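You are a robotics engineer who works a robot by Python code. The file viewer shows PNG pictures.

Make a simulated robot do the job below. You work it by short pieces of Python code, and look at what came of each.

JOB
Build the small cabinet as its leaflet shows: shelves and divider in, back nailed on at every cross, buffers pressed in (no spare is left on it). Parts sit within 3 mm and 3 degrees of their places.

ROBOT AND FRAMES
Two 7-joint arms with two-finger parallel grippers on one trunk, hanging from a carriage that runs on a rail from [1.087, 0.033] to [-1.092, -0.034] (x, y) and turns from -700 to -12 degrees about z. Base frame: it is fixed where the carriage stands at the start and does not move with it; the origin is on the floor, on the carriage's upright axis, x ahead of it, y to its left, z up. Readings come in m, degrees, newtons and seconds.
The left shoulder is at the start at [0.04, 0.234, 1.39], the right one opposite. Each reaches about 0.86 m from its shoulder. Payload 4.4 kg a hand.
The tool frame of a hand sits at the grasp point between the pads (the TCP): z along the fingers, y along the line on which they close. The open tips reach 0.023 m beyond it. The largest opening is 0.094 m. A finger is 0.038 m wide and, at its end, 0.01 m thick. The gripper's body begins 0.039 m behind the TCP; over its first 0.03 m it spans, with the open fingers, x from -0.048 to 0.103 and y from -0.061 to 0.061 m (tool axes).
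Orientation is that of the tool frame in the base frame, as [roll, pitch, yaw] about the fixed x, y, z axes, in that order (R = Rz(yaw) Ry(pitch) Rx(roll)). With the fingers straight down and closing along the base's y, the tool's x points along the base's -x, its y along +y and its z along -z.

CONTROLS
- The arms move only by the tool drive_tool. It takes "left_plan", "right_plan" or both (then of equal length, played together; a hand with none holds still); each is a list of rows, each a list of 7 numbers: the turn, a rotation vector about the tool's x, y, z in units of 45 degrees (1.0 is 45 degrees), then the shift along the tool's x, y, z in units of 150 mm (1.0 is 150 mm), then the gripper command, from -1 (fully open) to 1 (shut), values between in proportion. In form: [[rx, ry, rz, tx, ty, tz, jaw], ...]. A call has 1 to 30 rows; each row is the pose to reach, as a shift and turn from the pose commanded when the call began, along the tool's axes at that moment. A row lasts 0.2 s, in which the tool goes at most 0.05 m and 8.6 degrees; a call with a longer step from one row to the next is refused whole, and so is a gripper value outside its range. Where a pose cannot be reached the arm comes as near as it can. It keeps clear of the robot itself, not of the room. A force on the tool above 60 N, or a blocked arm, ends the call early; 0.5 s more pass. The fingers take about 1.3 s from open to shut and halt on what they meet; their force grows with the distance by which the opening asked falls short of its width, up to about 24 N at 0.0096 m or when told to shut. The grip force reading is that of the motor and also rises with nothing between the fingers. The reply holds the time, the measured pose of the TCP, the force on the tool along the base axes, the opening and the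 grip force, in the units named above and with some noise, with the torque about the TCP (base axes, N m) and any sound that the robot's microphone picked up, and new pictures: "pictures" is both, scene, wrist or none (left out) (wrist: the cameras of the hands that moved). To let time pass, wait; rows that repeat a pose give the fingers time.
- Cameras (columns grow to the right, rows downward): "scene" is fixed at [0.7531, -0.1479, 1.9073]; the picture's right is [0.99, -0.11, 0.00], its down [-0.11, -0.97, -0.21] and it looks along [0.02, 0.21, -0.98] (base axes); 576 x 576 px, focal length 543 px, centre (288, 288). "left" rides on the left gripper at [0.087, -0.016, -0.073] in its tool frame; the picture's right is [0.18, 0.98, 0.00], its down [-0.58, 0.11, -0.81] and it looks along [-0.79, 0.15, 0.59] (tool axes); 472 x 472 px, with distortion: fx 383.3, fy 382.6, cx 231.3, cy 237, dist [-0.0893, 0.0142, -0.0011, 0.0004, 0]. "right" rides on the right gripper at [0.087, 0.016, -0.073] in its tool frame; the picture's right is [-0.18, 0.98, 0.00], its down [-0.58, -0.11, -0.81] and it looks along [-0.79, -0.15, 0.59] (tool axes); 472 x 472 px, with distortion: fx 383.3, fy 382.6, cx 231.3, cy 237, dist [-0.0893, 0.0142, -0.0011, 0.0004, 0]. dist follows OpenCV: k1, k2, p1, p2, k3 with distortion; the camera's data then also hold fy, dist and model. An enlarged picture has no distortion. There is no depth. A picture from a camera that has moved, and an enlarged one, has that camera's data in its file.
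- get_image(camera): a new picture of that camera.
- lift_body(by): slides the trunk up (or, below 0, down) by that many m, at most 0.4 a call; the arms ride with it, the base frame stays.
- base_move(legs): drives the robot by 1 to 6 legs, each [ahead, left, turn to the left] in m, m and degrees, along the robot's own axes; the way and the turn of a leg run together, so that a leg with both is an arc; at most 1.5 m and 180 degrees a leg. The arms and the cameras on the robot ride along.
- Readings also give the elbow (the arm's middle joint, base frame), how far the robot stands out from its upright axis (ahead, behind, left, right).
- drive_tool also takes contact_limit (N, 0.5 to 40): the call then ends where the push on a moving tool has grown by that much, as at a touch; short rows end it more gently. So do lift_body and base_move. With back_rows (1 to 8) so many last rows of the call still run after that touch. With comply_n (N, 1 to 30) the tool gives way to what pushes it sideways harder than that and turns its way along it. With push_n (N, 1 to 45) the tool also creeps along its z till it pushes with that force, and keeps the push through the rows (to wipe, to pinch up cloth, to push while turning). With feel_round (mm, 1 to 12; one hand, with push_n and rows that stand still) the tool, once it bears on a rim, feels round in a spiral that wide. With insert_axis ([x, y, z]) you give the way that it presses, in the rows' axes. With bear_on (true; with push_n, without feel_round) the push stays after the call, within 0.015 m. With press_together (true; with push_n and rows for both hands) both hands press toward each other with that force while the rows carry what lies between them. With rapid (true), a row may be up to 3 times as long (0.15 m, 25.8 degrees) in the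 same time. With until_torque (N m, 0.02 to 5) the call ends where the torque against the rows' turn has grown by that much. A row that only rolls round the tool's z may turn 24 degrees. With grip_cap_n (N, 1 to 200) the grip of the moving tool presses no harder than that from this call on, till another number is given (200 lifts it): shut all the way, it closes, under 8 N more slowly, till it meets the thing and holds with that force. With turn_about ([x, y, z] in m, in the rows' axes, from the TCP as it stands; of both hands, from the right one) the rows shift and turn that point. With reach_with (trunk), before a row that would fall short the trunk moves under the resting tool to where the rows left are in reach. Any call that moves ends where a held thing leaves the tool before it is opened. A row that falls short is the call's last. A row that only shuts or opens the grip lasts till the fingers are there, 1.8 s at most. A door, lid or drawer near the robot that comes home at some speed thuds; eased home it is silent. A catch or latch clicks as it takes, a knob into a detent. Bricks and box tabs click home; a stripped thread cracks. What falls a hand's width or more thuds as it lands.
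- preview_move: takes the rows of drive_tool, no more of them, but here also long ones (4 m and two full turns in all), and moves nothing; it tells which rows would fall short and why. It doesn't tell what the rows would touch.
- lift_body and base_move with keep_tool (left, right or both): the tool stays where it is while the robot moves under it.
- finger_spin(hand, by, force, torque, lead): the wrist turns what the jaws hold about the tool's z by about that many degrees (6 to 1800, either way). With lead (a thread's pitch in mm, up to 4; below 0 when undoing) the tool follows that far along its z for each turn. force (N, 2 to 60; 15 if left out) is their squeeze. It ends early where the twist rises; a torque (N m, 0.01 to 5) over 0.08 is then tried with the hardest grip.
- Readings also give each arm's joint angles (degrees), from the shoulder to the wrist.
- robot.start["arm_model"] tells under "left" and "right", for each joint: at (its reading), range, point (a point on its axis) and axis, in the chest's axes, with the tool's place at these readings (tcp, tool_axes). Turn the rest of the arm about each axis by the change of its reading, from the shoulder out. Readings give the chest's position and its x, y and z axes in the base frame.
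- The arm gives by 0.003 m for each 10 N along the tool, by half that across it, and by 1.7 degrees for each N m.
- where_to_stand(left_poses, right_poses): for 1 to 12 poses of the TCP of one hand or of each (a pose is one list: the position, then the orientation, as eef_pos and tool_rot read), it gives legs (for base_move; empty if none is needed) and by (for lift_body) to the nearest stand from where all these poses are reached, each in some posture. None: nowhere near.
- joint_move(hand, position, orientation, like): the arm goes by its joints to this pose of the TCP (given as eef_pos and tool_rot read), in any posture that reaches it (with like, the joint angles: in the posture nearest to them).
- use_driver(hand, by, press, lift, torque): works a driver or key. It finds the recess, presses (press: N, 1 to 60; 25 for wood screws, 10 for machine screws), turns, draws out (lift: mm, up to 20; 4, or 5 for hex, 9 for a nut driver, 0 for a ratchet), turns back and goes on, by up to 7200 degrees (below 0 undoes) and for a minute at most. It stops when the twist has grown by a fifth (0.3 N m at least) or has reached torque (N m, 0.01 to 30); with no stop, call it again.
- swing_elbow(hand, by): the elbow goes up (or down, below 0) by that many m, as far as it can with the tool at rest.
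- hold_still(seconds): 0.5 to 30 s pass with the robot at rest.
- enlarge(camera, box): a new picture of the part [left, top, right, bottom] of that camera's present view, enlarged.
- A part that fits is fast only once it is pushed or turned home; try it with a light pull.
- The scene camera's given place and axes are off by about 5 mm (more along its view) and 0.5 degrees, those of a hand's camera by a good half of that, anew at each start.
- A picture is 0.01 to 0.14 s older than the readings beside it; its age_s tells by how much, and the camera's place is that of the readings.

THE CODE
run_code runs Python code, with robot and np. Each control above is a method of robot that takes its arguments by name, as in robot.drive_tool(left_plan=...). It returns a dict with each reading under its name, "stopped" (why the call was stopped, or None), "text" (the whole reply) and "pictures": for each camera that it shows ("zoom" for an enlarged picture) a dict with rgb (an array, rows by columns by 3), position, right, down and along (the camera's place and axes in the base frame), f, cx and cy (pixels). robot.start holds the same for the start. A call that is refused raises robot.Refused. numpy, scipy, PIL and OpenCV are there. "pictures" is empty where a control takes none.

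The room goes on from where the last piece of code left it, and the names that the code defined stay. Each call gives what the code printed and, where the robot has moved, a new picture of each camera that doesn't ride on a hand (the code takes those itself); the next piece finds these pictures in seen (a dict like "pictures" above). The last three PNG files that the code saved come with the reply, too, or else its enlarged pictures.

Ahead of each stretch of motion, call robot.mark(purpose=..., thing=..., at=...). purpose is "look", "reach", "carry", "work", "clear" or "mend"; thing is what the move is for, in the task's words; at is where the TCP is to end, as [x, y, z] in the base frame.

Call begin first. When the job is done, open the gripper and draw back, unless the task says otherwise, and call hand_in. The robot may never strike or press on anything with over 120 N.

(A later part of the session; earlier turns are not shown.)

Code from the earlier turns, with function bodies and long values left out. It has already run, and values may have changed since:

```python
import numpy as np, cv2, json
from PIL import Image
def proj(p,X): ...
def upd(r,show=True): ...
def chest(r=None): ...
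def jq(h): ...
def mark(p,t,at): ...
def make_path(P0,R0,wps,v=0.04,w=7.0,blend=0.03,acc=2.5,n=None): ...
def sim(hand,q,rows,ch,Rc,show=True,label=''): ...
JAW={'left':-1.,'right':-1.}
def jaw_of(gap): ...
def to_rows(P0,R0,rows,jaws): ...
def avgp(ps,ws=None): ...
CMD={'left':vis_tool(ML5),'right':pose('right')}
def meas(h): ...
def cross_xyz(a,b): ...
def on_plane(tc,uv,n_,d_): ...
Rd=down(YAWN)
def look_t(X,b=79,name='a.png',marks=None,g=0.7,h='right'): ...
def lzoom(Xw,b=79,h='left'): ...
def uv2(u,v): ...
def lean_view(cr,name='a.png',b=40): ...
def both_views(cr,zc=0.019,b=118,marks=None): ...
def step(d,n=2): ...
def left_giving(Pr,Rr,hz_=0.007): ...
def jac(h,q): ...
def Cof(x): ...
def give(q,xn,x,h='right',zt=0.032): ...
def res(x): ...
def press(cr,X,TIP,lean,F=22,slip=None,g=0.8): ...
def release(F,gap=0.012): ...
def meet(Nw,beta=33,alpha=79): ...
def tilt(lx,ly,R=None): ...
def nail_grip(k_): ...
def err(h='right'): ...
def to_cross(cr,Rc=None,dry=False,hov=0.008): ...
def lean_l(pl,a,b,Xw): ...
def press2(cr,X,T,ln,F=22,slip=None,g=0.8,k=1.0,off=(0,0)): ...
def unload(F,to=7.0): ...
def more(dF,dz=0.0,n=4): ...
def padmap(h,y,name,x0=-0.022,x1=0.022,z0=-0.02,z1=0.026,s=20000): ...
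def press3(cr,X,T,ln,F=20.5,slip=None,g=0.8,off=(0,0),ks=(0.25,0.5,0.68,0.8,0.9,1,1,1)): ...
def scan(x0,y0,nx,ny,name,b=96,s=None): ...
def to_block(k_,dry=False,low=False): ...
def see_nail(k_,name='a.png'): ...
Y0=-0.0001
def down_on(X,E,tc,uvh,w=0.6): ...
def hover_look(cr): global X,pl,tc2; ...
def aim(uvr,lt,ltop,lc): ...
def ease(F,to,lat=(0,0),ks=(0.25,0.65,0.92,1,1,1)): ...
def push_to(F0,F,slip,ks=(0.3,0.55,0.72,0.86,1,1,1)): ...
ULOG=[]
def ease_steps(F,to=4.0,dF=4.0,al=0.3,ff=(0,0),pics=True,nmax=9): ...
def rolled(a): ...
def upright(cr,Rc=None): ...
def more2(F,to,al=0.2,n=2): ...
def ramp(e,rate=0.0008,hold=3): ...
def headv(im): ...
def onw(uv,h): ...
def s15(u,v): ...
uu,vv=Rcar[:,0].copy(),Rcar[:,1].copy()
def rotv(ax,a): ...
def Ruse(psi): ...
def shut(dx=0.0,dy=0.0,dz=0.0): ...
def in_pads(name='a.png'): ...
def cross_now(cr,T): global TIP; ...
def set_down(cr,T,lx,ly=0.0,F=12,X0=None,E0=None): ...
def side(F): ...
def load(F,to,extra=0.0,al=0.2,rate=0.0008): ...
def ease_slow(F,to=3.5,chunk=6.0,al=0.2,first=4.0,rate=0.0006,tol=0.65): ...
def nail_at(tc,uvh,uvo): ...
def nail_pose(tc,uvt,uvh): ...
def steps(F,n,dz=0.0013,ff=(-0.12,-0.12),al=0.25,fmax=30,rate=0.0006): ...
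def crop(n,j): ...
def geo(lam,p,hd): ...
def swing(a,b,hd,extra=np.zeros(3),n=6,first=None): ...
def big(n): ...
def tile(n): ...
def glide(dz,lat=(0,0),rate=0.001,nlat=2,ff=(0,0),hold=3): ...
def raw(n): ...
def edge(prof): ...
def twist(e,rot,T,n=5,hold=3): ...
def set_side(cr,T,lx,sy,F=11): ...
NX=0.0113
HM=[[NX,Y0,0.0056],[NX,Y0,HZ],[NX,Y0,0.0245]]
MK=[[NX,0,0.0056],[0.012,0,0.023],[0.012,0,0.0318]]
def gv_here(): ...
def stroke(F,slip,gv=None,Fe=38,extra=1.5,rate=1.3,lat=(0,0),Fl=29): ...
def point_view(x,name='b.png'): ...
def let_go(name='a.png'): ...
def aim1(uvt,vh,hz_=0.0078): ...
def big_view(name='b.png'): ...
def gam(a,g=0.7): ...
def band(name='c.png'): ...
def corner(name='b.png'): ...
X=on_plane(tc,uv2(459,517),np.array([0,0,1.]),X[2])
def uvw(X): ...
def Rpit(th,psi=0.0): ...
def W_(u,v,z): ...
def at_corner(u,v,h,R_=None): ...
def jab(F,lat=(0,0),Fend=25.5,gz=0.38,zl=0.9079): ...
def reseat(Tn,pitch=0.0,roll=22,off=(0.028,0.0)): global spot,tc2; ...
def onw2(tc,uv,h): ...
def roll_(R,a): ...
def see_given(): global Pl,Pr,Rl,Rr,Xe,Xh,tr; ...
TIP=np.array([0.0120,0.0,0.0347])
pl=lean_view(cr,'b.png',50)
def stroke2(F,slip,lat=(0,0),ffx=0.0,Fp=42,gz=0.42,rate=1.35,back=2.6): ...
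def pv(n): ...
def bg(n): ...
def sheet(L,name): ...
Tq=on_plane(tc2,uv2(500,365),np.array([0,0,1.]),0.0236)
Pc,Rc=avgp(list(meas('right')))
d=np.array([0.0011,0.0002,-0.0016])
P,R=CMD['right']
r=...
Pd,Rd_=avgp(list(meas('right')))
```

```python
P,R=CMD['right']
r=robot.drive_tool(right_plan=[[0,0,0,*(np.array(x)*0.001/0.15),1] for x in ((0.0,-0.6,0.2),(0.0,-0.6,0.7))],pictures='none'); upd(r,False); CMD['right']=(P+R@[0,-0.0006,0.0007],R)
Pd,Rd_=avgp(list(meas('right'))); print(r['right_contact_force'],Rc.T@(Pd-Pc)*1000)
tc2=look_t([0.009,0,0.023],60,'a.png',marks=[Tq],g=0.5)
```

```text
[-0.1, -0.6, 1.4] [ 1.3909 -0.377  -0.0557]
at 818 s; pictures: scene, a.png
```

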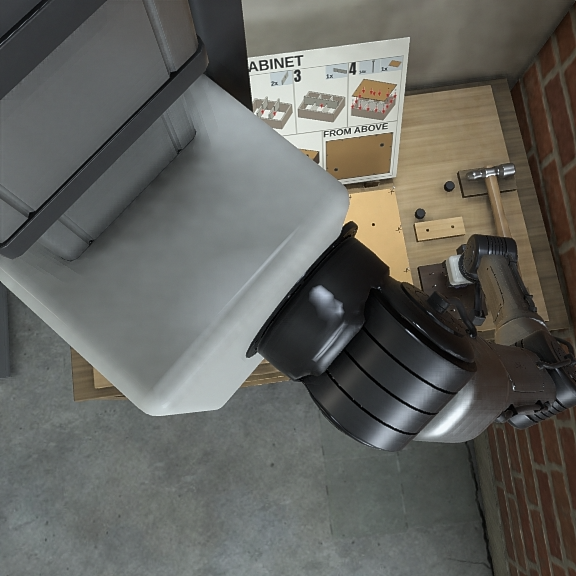

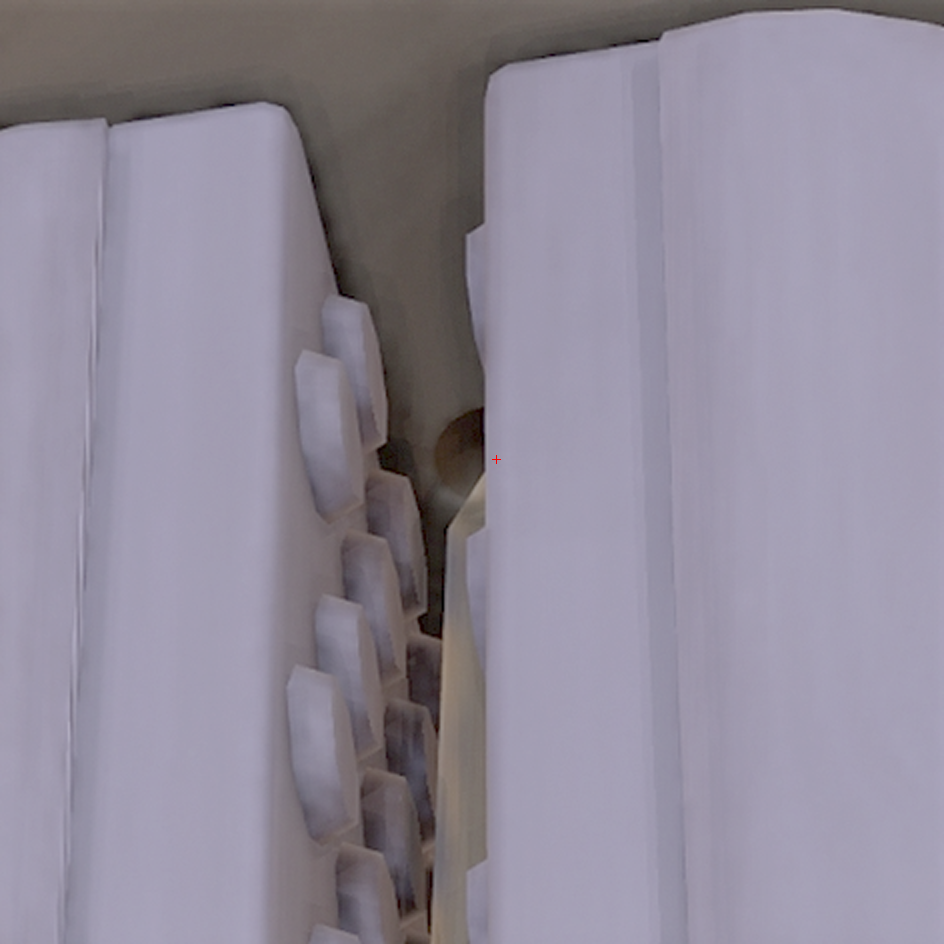

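```python
r=robot.drive_tool(right_plan=[[0,0,0,0,0,0,jaw_of(0.0056)]],pictures='none'); upd(r,False); JAW['right']=jaw_of(0.0056); print(r['right_finger_gap'],r['right_contact_force'])
tc=look_t([NX,0,0.015],100,marks=HM)
```

```text
0.0062 [0.5, -0.6, 0.1]
at 819 s; pictures: scene, a.png
```

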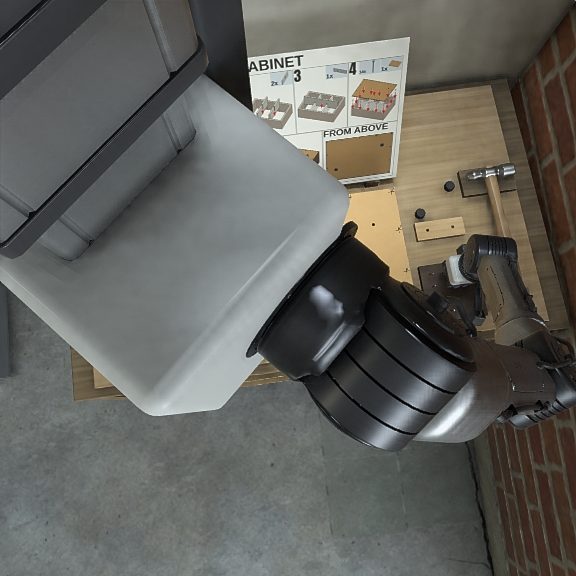

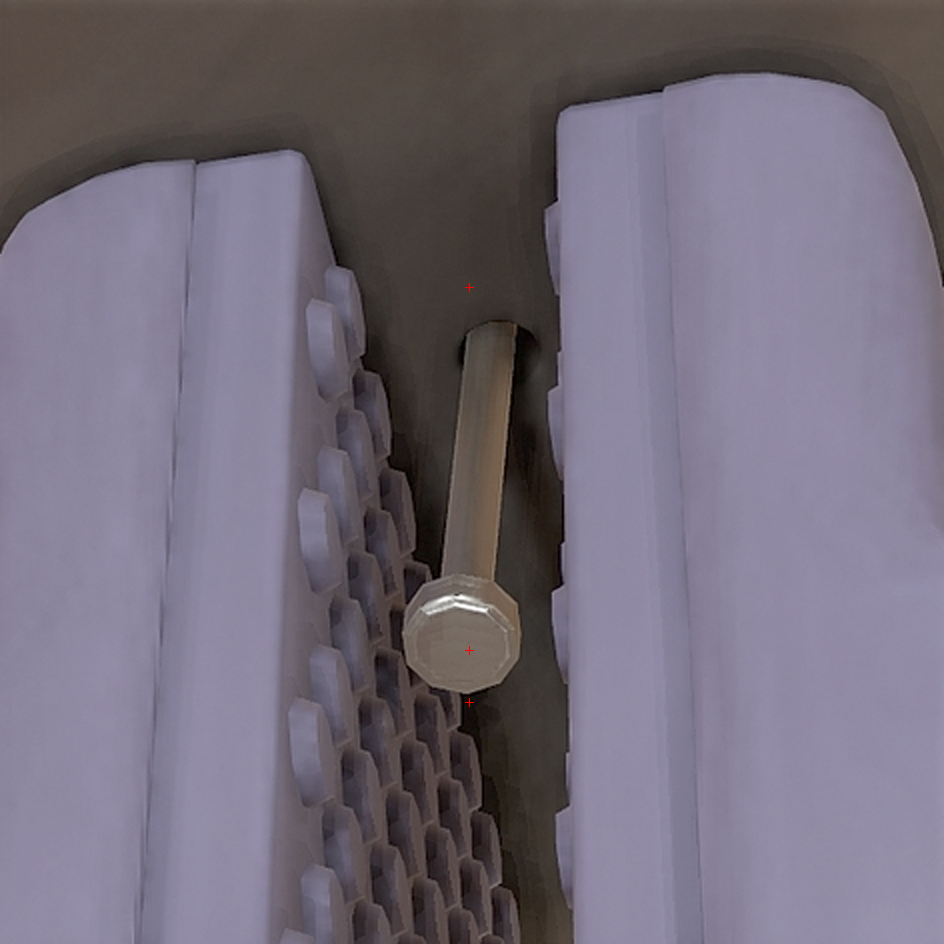

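```python
Hq=on_plane(tc,uv2(462,645),np.array([0,0,1.]),0.0066); print(Hq*1000); Pa,Ra=avgp(list(meas('right'))); Hw=Pa+Ra@Hq
P,R=CMD['right']; d=np.array([0.0002,0.0002,-0.0112]); mark('mend','nail',P+R@d)
r=robot.drive_tool(right_plan=[[0,0,0,*(d*k_/0.15),jaw_of(0.009)] for k_ in (0.3,0.8,1)],pictures='none'); upd(r,False); CMD['right']=(P+R@d,R); JAW['right']=jaw_of(0.009)
Pb,Rb=avgp(list(meas('right'))); Xh=Rb.T@(Hw-Pb); print(Xh*1000)
tc=look_t([NX,0,0.022],100,marks=[Xh,[0.0115,Y0,0.017]])
```

```text
[12.6693 -0.0599  6.6   ]
[11.5228  0.2867 17.4868]
at 820 s; pictures: scene, a.png
```

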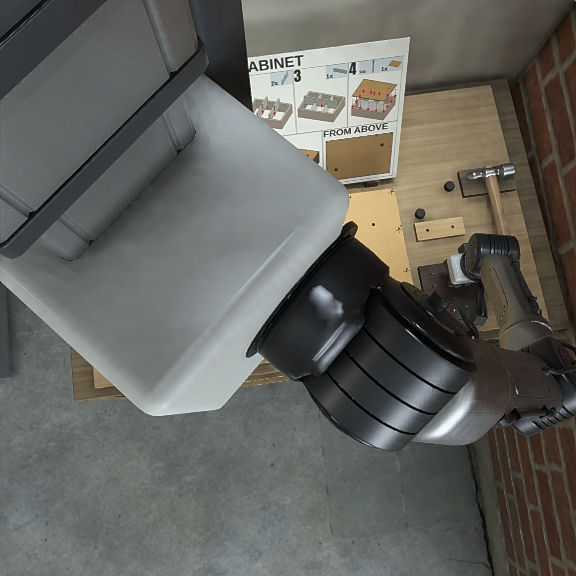

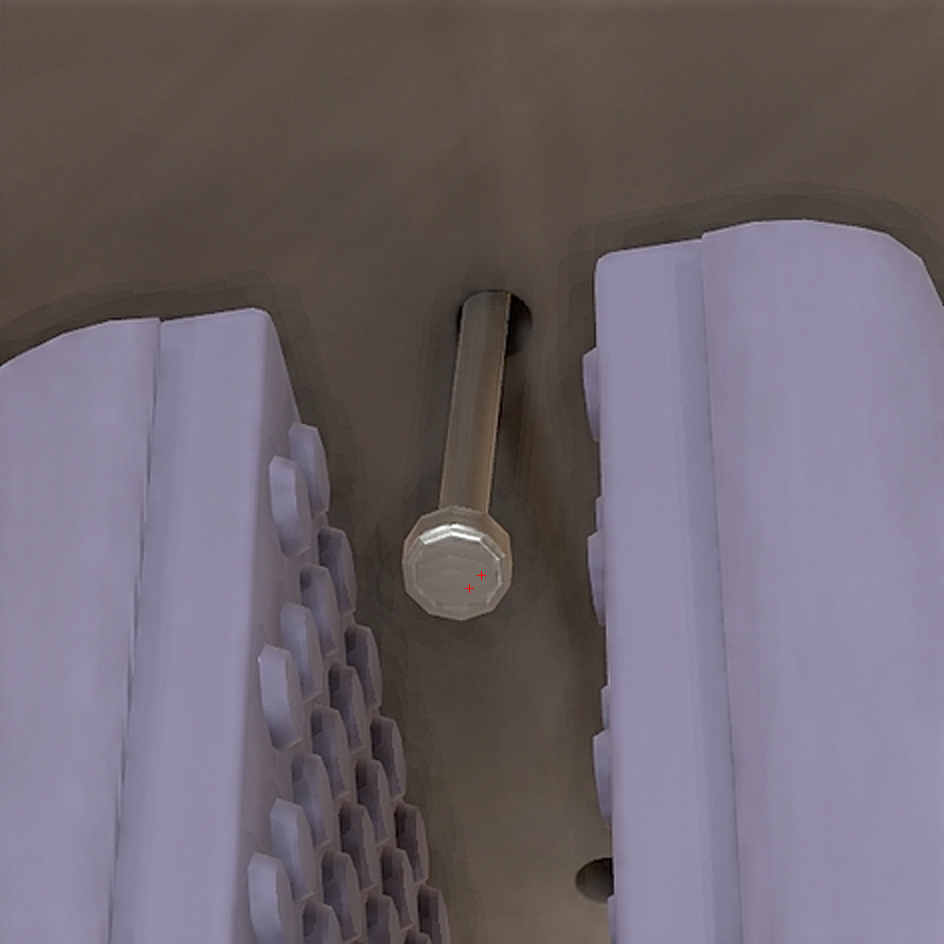

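```python
r=shut(); assert r['right_finger_gap']>0.0015
RP=rotv(uu,-3)@Rd
def to_cross(cr,Rc=None,hov=0.008,dry=False):
    Rc=RP if Rc is None else Rc
    P,R=CMD['right']; Pe=cross_xyz(*cr)+[0.0015,-0.0005,hov+0.0012]-Rc@TIP; zc=0.935+TIP[2]
    mark('carry','nail',Pe)
    P1=P-R[:,2]*0.03; P2=np.r_[P1[:2]-[0.004,0],zc]; P3=np.r_[Pe[:2],zc]
    wps=[(P1,R),(P2,R),((P2+P3)/2+[0,0,0.008],Rc),(P3,Rc),(Pe+[0,0,0.002],Rc)]
    rows=make_path(P,R,wps,0.038,7,0.018)
    rows=[(P-R[:,2]*0.004,R,0),(P-R[:,2]*0.012,R,0)]+[x for x in rows if x[0][2]>P[2]+0.02]+[(Pe,Rc,0)]
    sim('right',jq('right'),rows,*chest(),label='sim')
    if dry: print(np.array([x[0] for x in rows]).round(4)); return
    r=robot.drive_tool(right_plan=to_rows(P,R,rows,[1.0]*len(rows)),pictures='none'); upd(r,False); CMD['right']=rows[-1][:2]
    print(r['stopped'],r['right_finger_gap'],r['right_contact_force'],'err',(err()*1000).round(1)); return r
TIP=np.array([0.0085,0.0,0.0435]); cr=(-0.1725,0.1225)
r=to_cross(cr); hover_look(cr)
```

```text
shut 0.0021 24.1 [0.0, 0.1, -0.5]
sim 24 rows q [ 17.  -4. -89.  84.  19. -91.  39.] elb [ 0.868 -0.005  1.136] err 0.0 0.0 margin 17.0 j 6 {}
None 0.0021 [-0.2, -0.1, -0.3] err [-1.5 -0.1 -1.3]
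cross in tool [ 7.9  1.1 53.6] expected [ 7.4  1.5 53.6] score 0.78
at 826 s; pictures: scene, b.png, a.png
```

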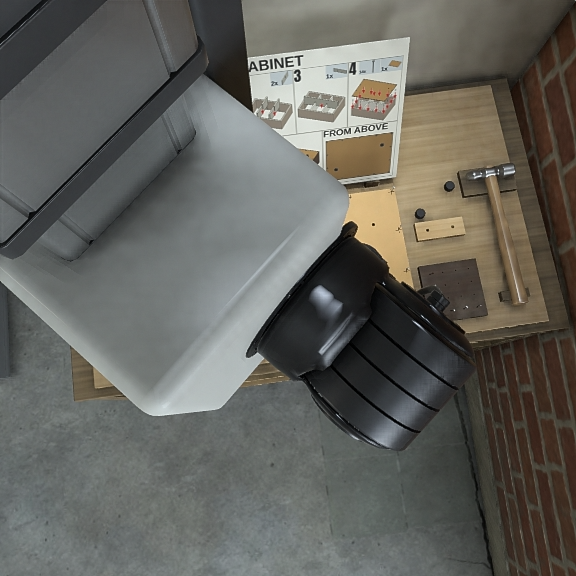

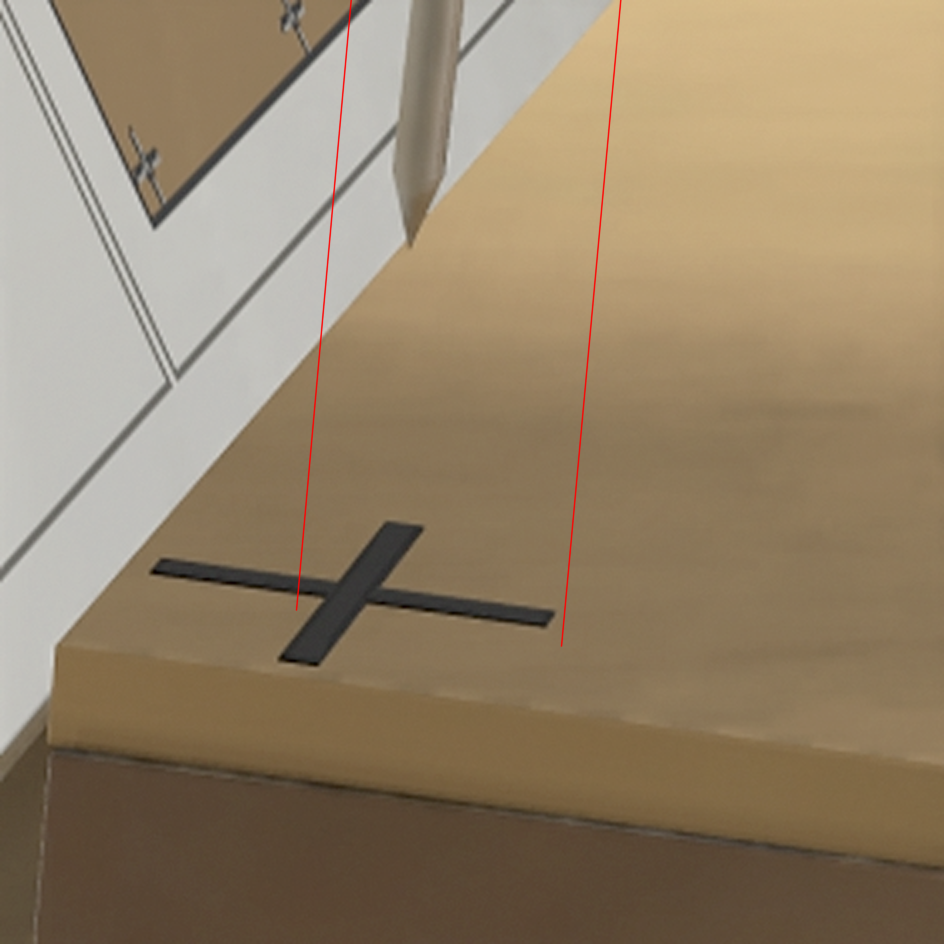

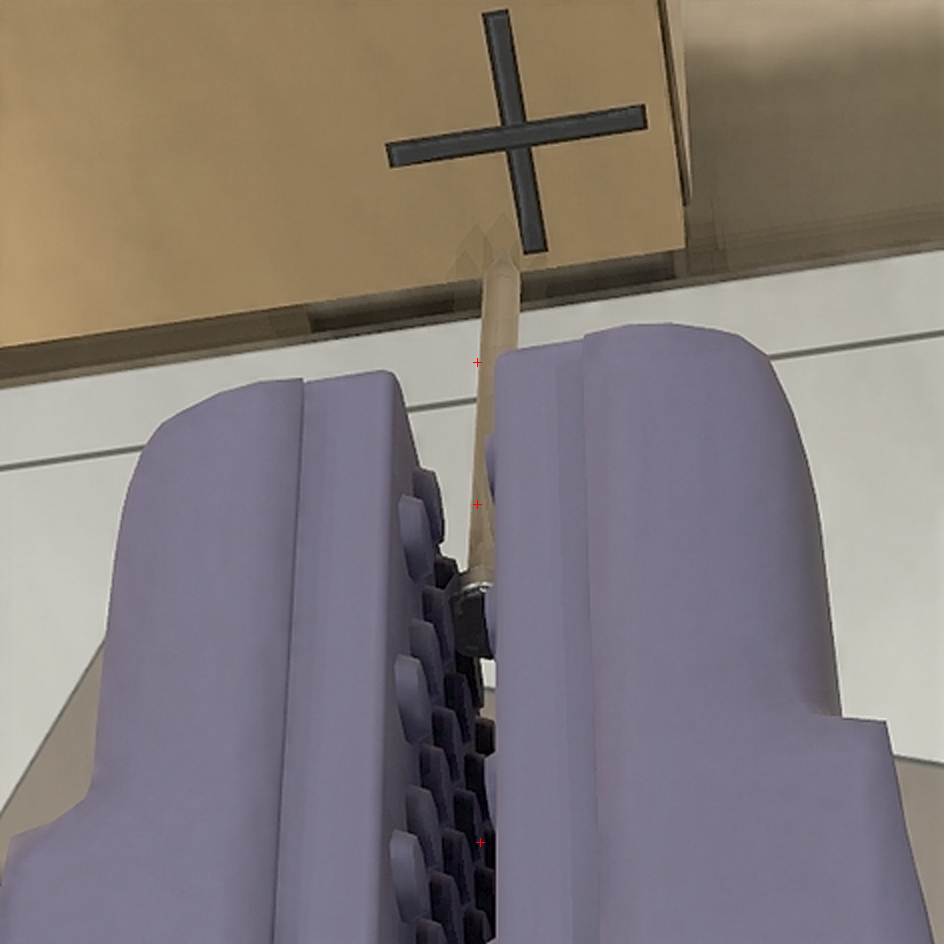

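```python
T_,lx=aim((502,249),(410,248),(437,2),(351,593))
P,R=CMD['right']; w=R@(X-T_); print((w*1000).round(1))
d=np.r_[w[:2],w[2]+0.0022]; mark('carry','nail',P+w)
r=robot.drive_tool(right_plan=[[0,0,0,*(R.T@(d*k_)/0.15),1] for k_ in ([0.8,0.8,0.45],[1,1,0.85],[1,1,1])],pictures='none'); upd(r,False); CMD['right']=(P+d,R)
def near_look():
    global pl,tc2
    pl=lean_view(cr,None,50) if False else lzoom(cross_xyz(*cr)+[0,0,0.009],44)
    im=cv2.resize(gam(pl['rgb']),None,fx=2,fy=2,interpolation=cv2.INTER_CUBIC); c=cross_xyz(*cr)
    for dv in (-0.004,0.004):
        a=proj(pl,[c+vv*dv,c+vv*dv+[0,0,0.026]])*2+.5; cv2.line(im,tuple(a[0].astype(int)),tuple(a[1].astype(int)),(255,0,0),1,cv2.LINE_AA)
    Image.fromarray(np.ascontiguousarray(im[::-1,::-1])).save('b.png')
    tc2=look_t([0.012,0,0.024],118,'a.png',marks=MK)
near_look()
```

```text
tip [ 9.14  0.56 43.25] cross [ 7.89  1.06 53.61] lean -4.1
[ -0.5   0.7 -10.4]
at 827 s; pictures: scene, b.png, a.png
```

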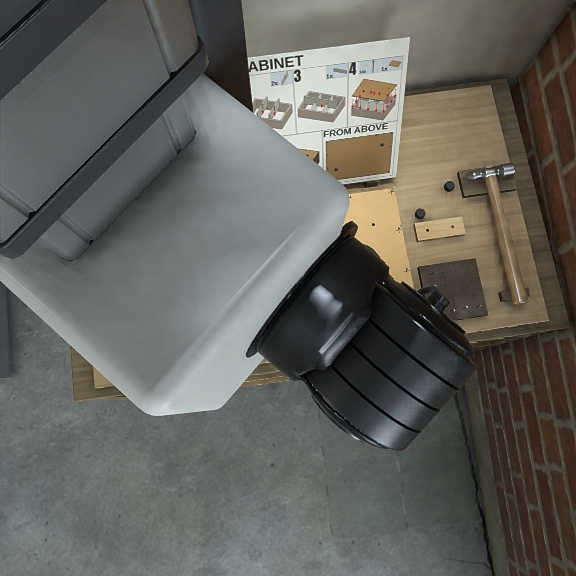

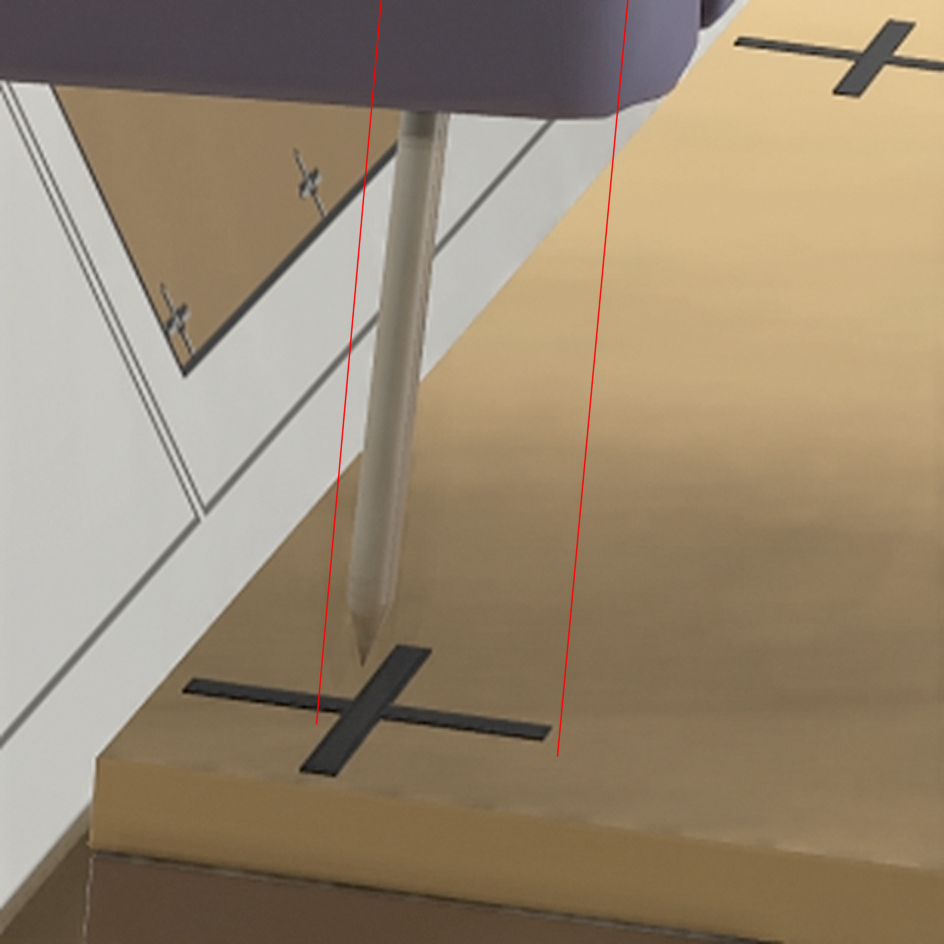

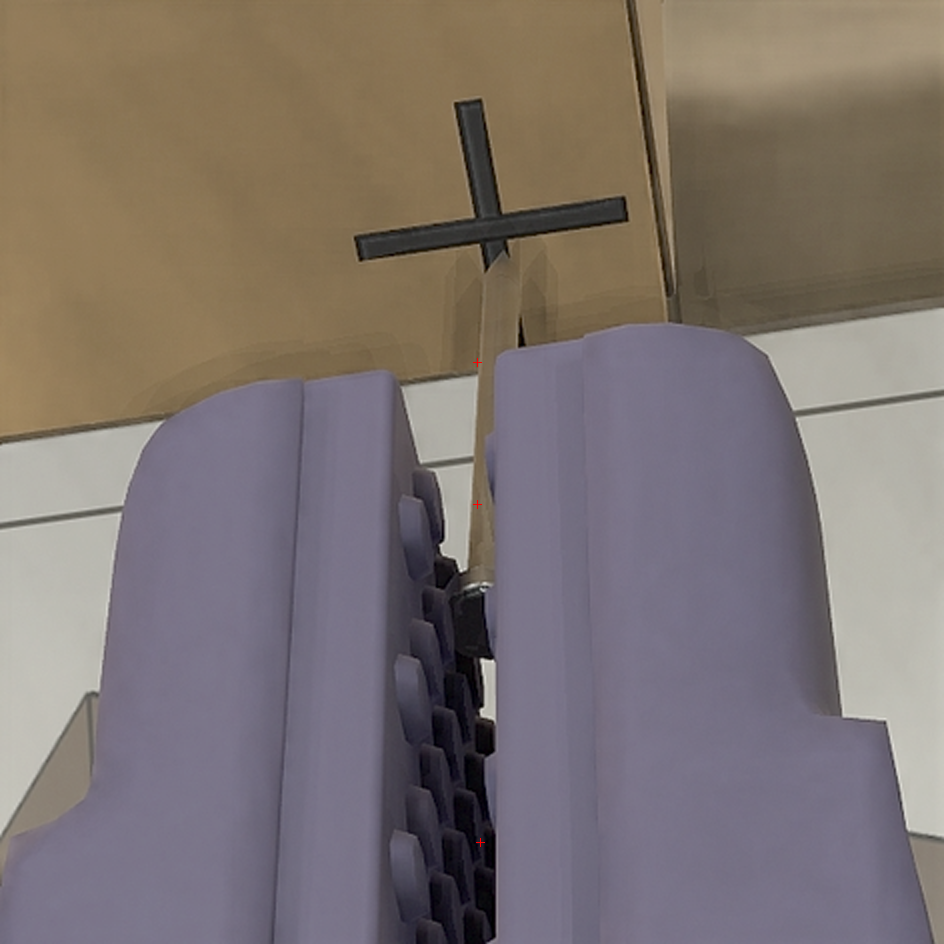

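```python
def go(pts,hold=3,look=True):
    """world offsets in mm from the present command, one row each"""
    P,R=CMD['right']; pts=[np.array(x,float)*0.001 for x in pts]; pts+=[pts[-1]]*hold
    r=robot.drive_tool(right_plan=[[0,0,0,*(R.T@x/0.15),1] for x in pts],pictures='none'); upd(r,False); CMD['right']=(P+pts[-1],R)
    if r['stopped']: CMD['right']=avgp(list(meas('right')))
    F=np.array(r.get('right_mean force',r['right_contact_force'])); ULOG.append((cr,pts[-1],F,'go'))
    print('F',F,'z',r['right_eef_pos'][2],'gap',r['right_finger_gap'],r['stopped'] or '')
    if look: near_look()
    return F
mark('work','nail',CMD['right'][0]-[0,0,0.004])
F=go([(0,0,-1.6),(0,0,-3.4),(-0.1,-0.2,-5.2),(-0.2,-0.45,-6.9),(-0.25,-0.6,-8.1)])
```

```text
F [-0.58  0.76 12.83] z 0.9276 gap 0.0021
at 829 s; pictures: scene, b.png, a.png
```

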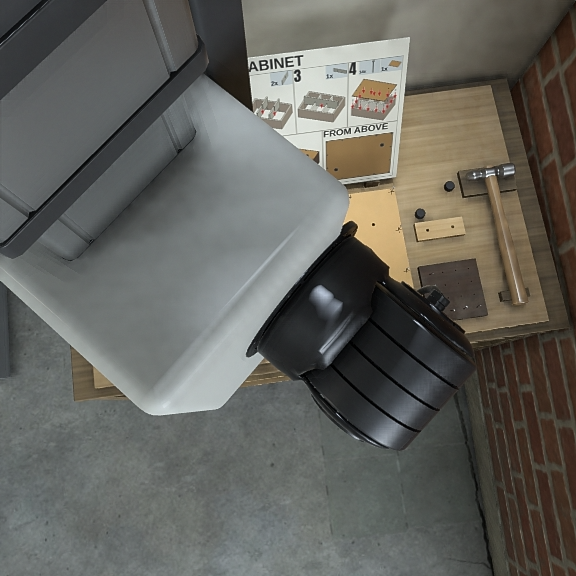

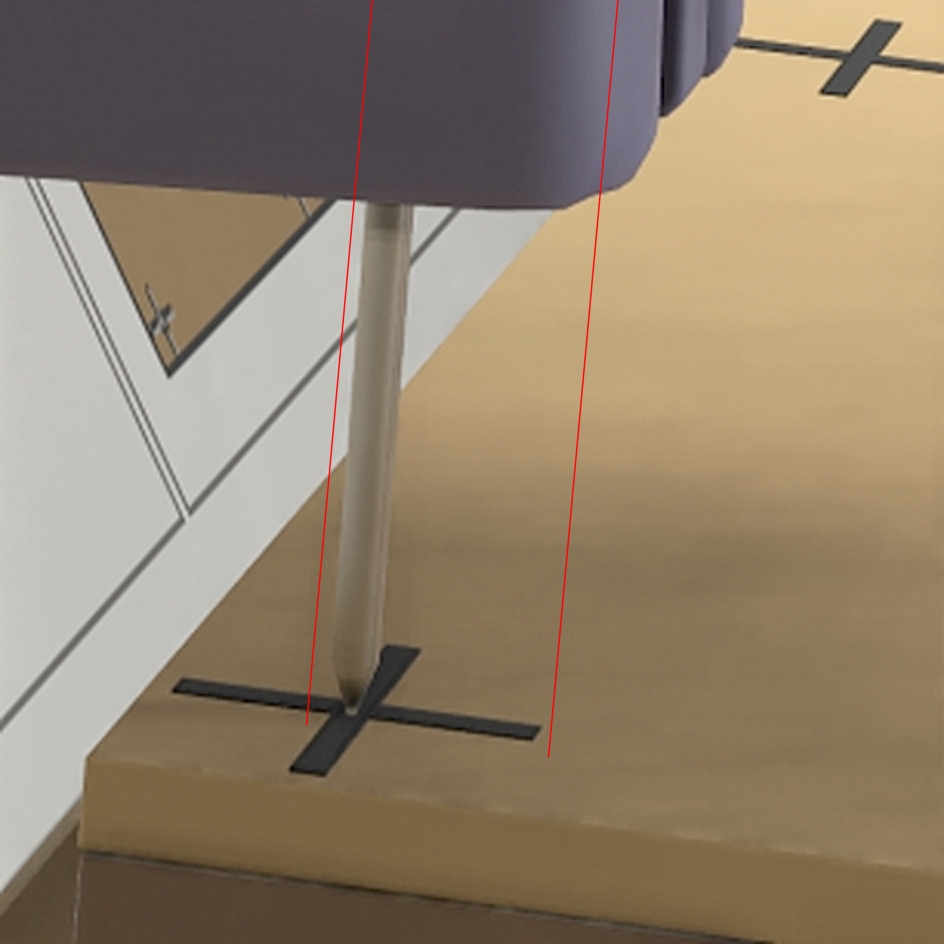

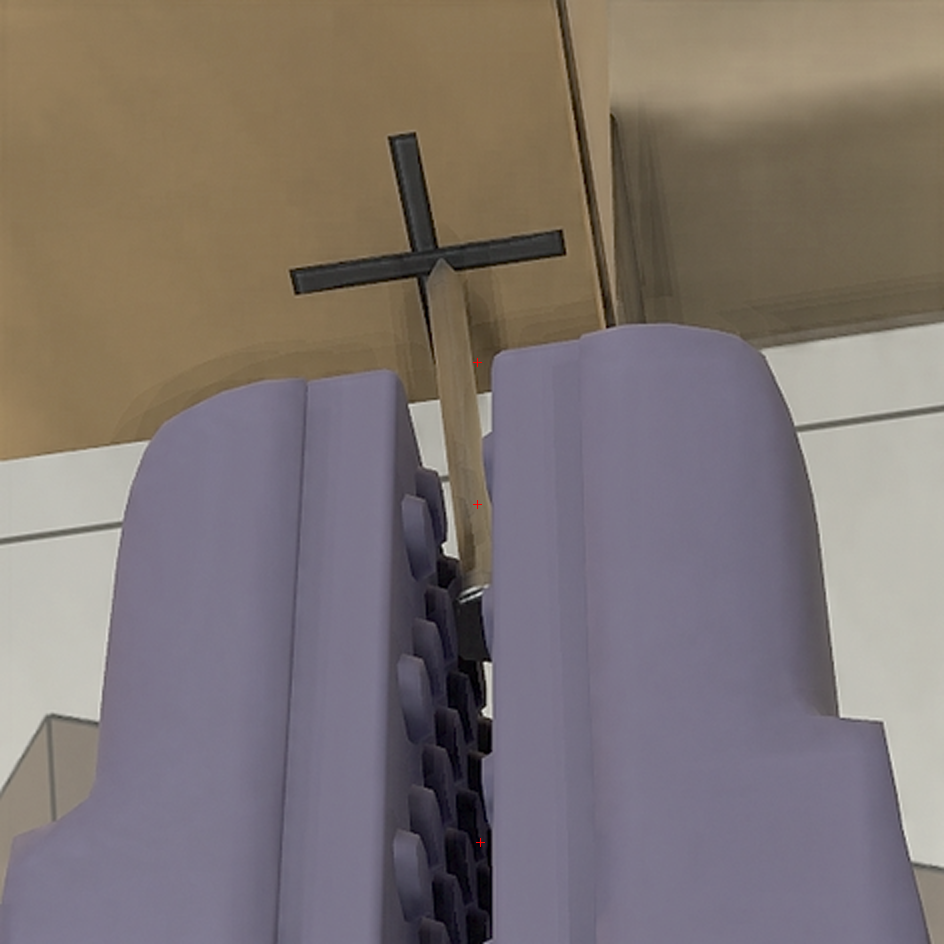

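```python
F=go([(0.6,0,-0.3),(1.2,0,-0.7)])
```

```text
F [-1.28 -0.22 15.29] z 0.928 gap 0.0021
at 830 s; pictures: scene, b.png, a.png
```

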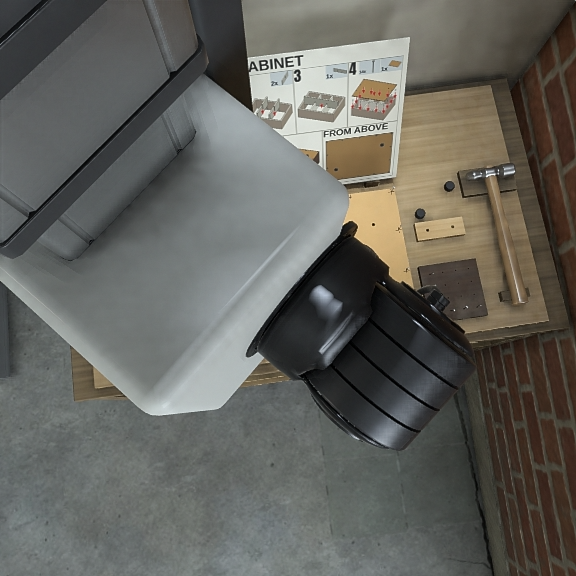

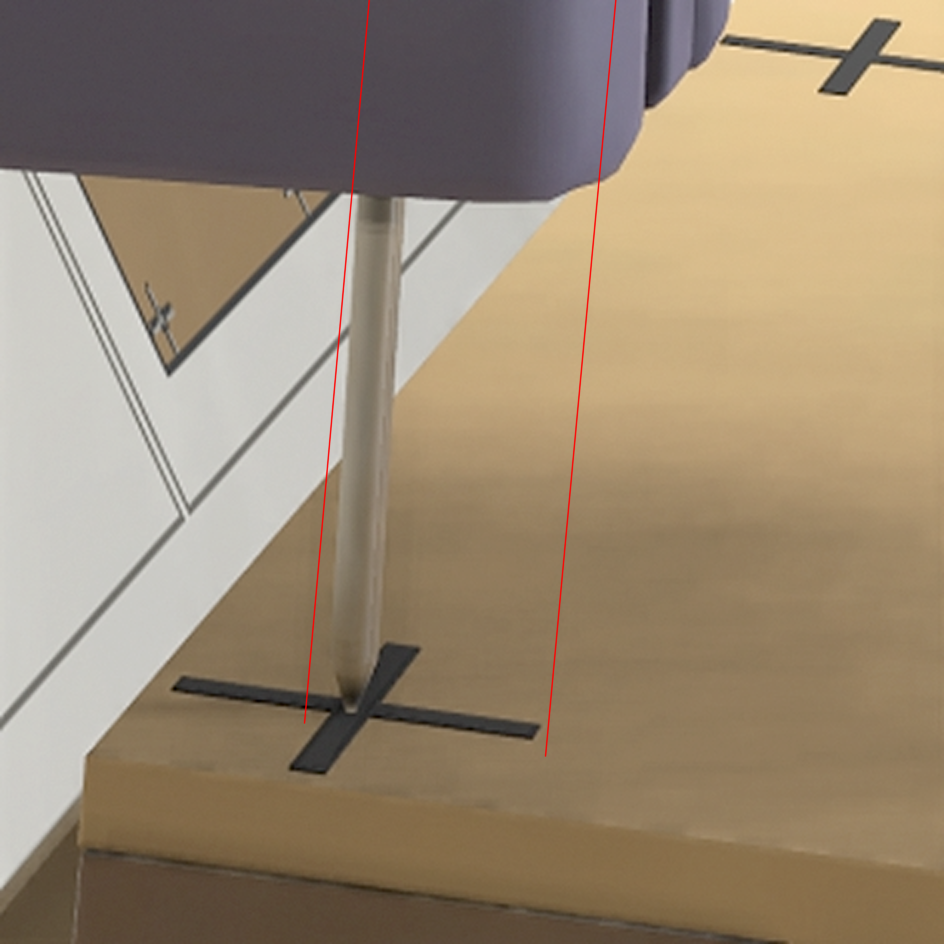

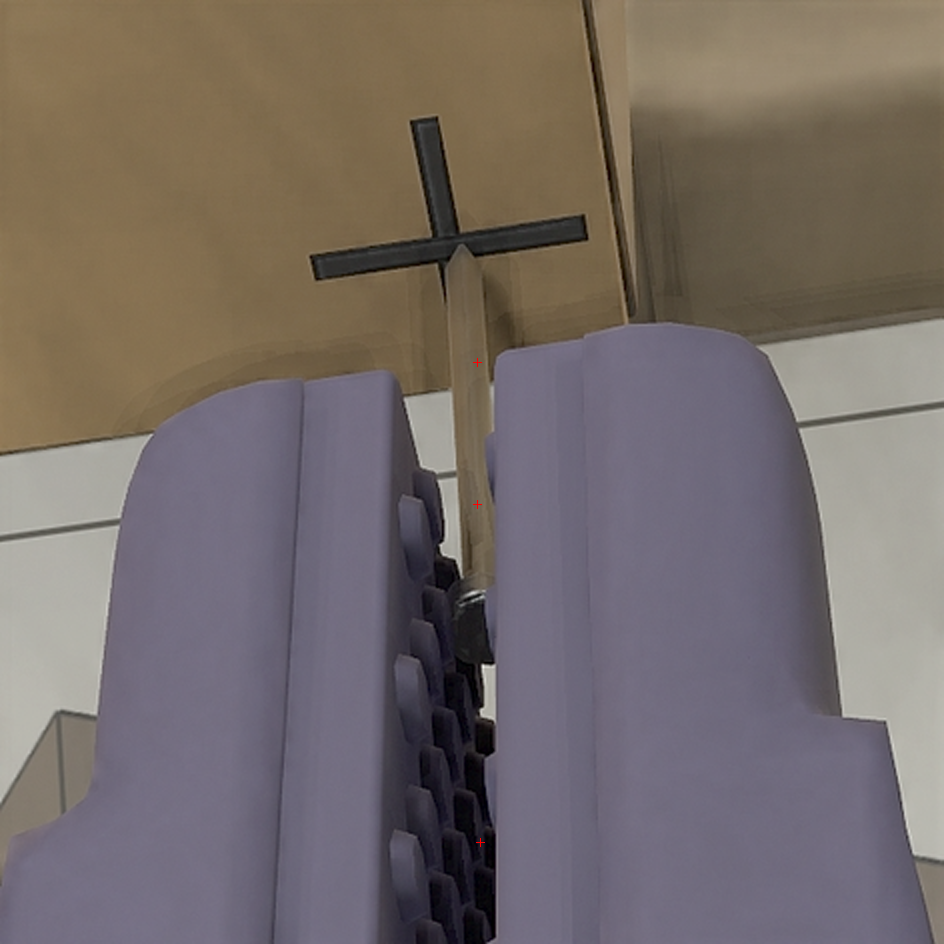

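```python
F=go([(0,-0.4,-0.7),(0,-0.7,-1.4),(0,-0.8,-2.0)])
```

```text
F [-0.85 -0.19 15.43] z 0.9253 gap 0.0021
at 832 s; pictures: scene, b.png, a.png
```

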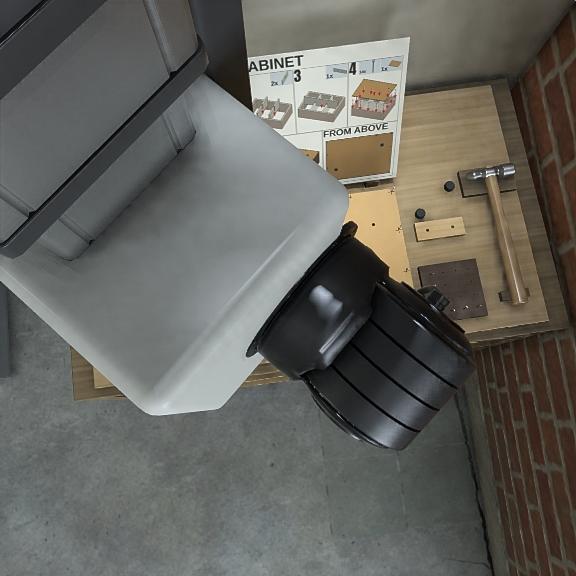

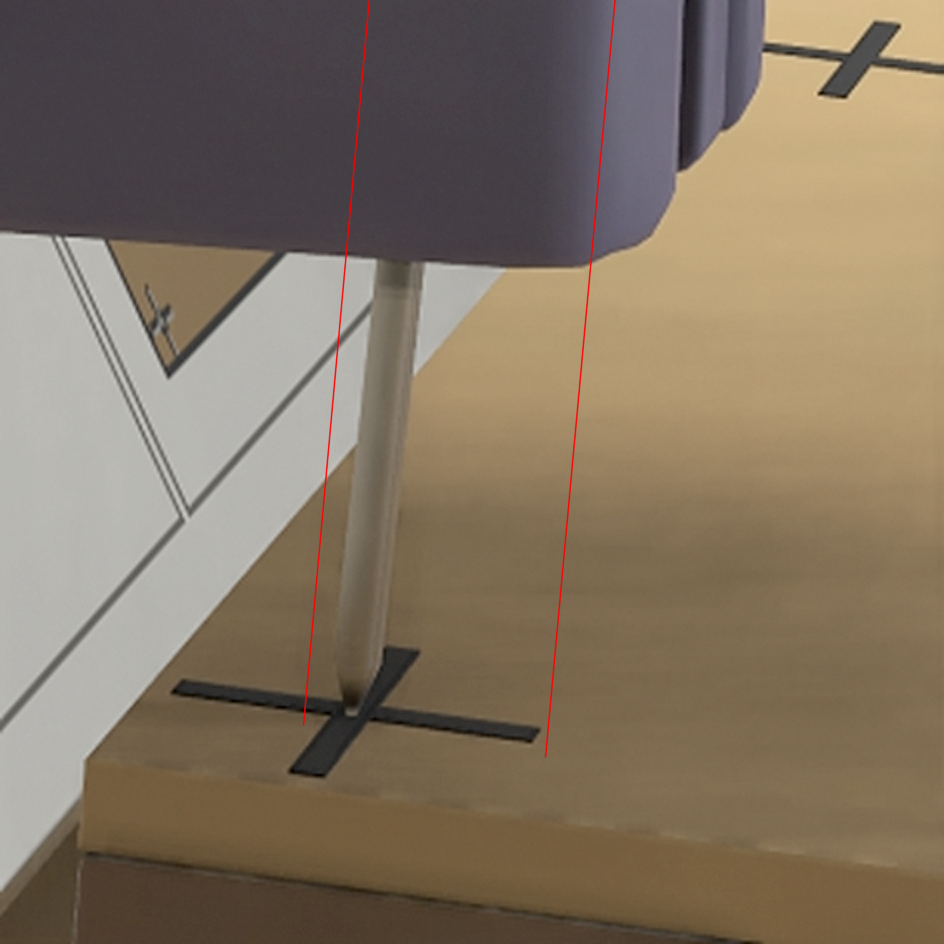

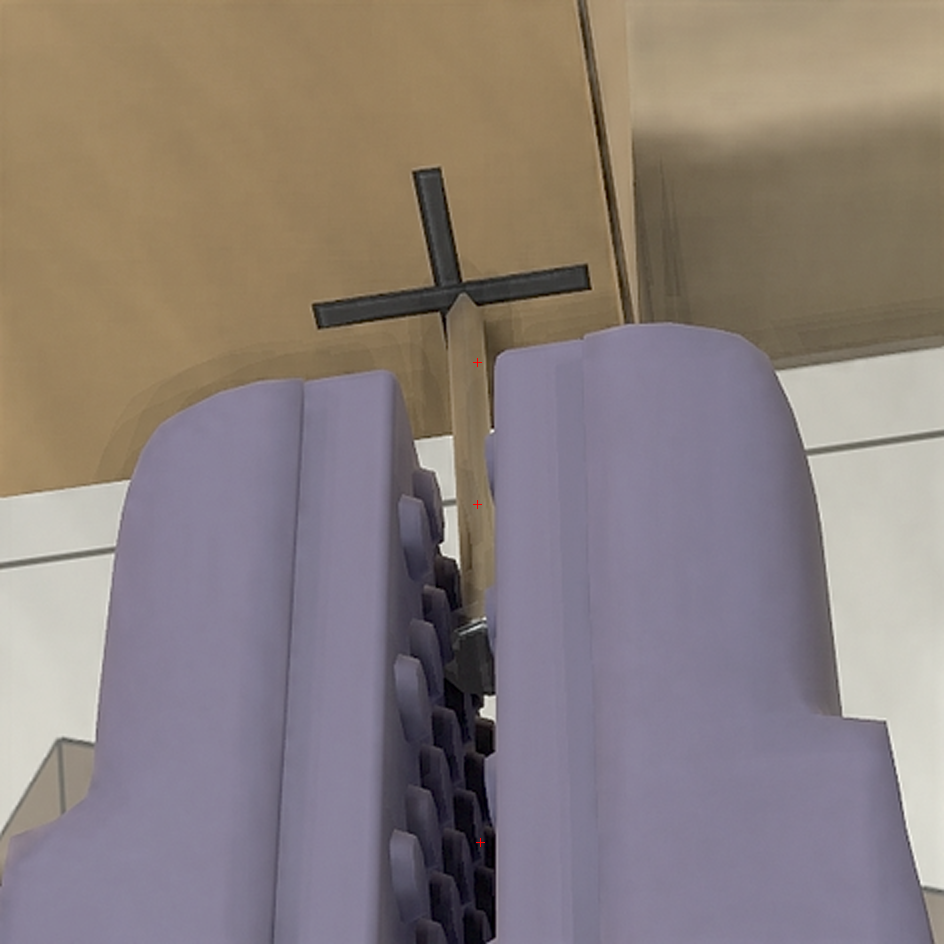

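```python
F=go([(0.12*i,0,-1.0*i) for i in range(1,6)])
```

```text
F [-0.21 -1.14 16.42] z 0.922 gap 0.0021
at 833 s; pictures: scene, b.png, a.png
```

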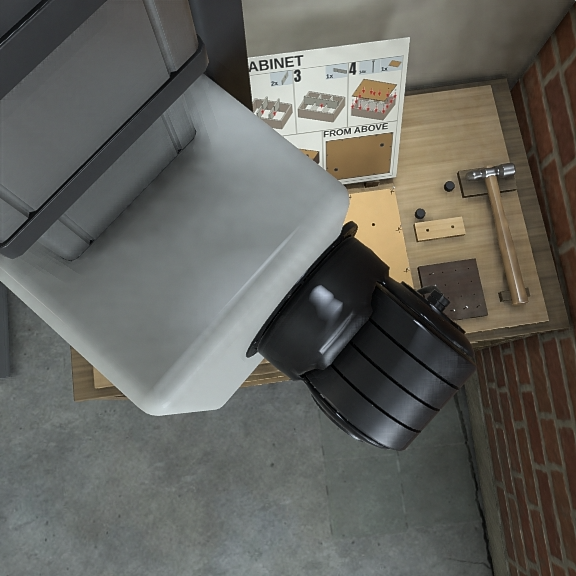

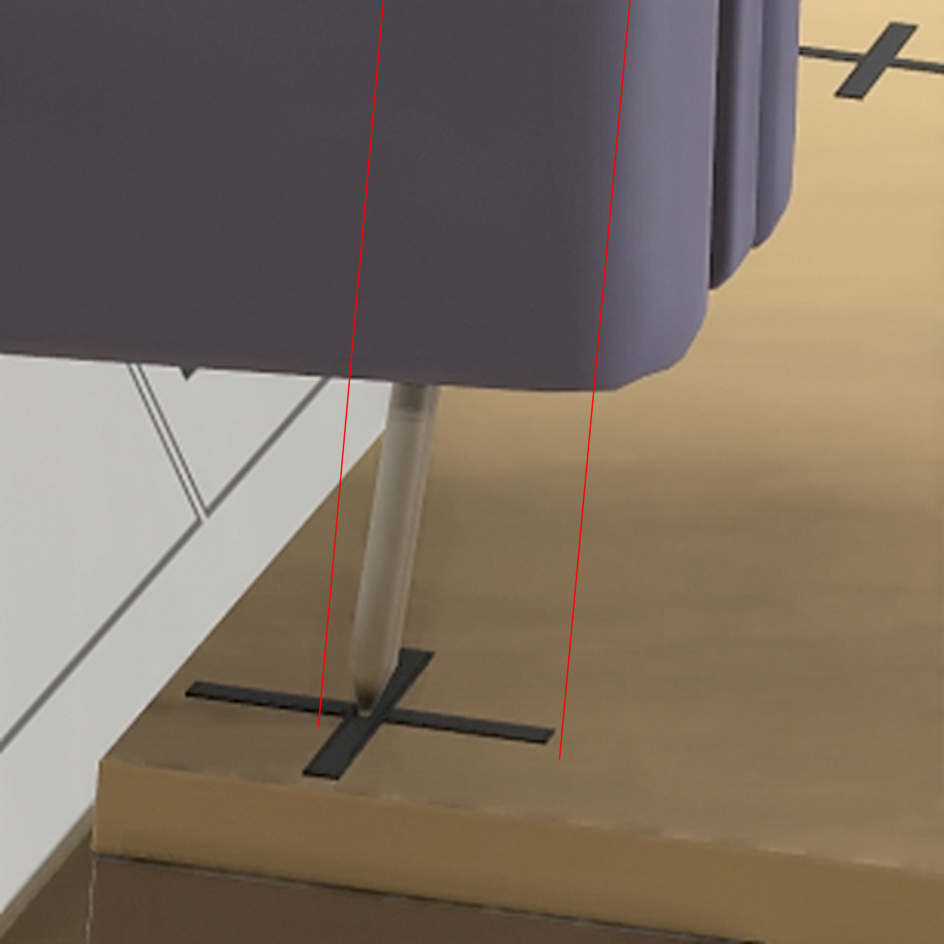

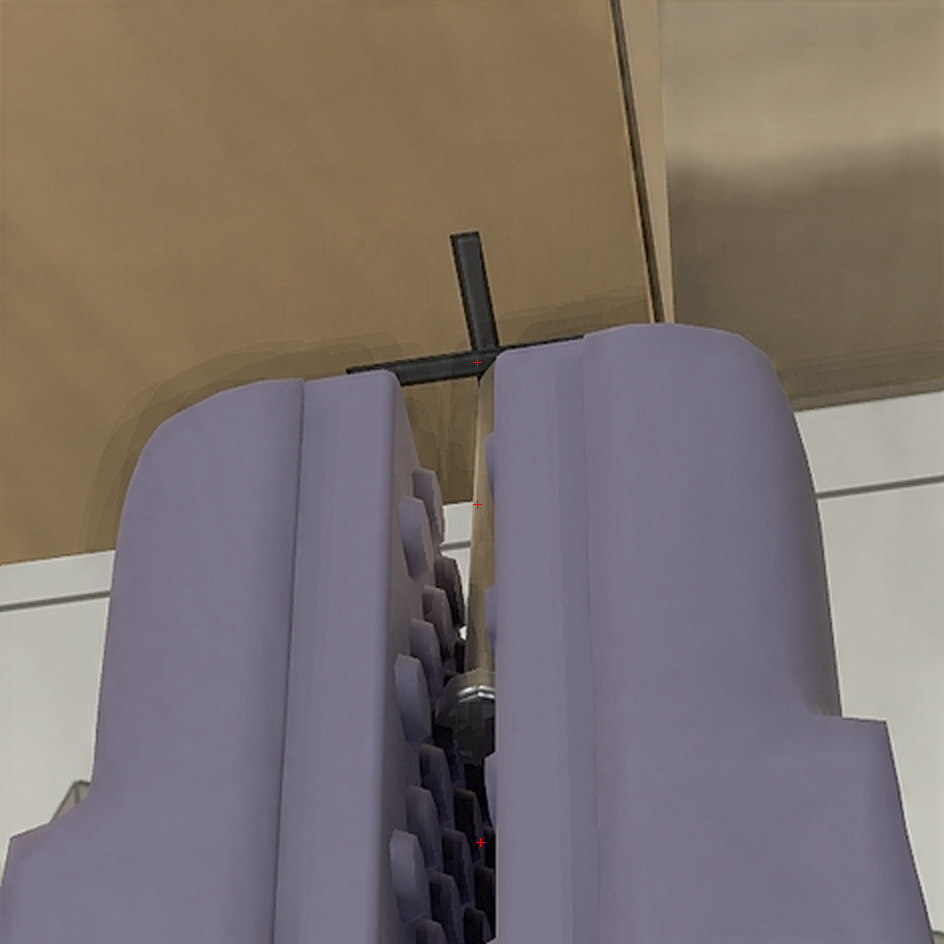

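```python
F=go([(-0.12,0.15,-0.8),(-0.25,0.3,-1.6),(-0.3,0.35,-2.4),(-0.3,0.35,-3.1)])
```

```text
F [ 0.25 -0.58 16.01] z 0.9185 gap 0.0021
at 835 s; pictures: scene, b.png, a.png
```

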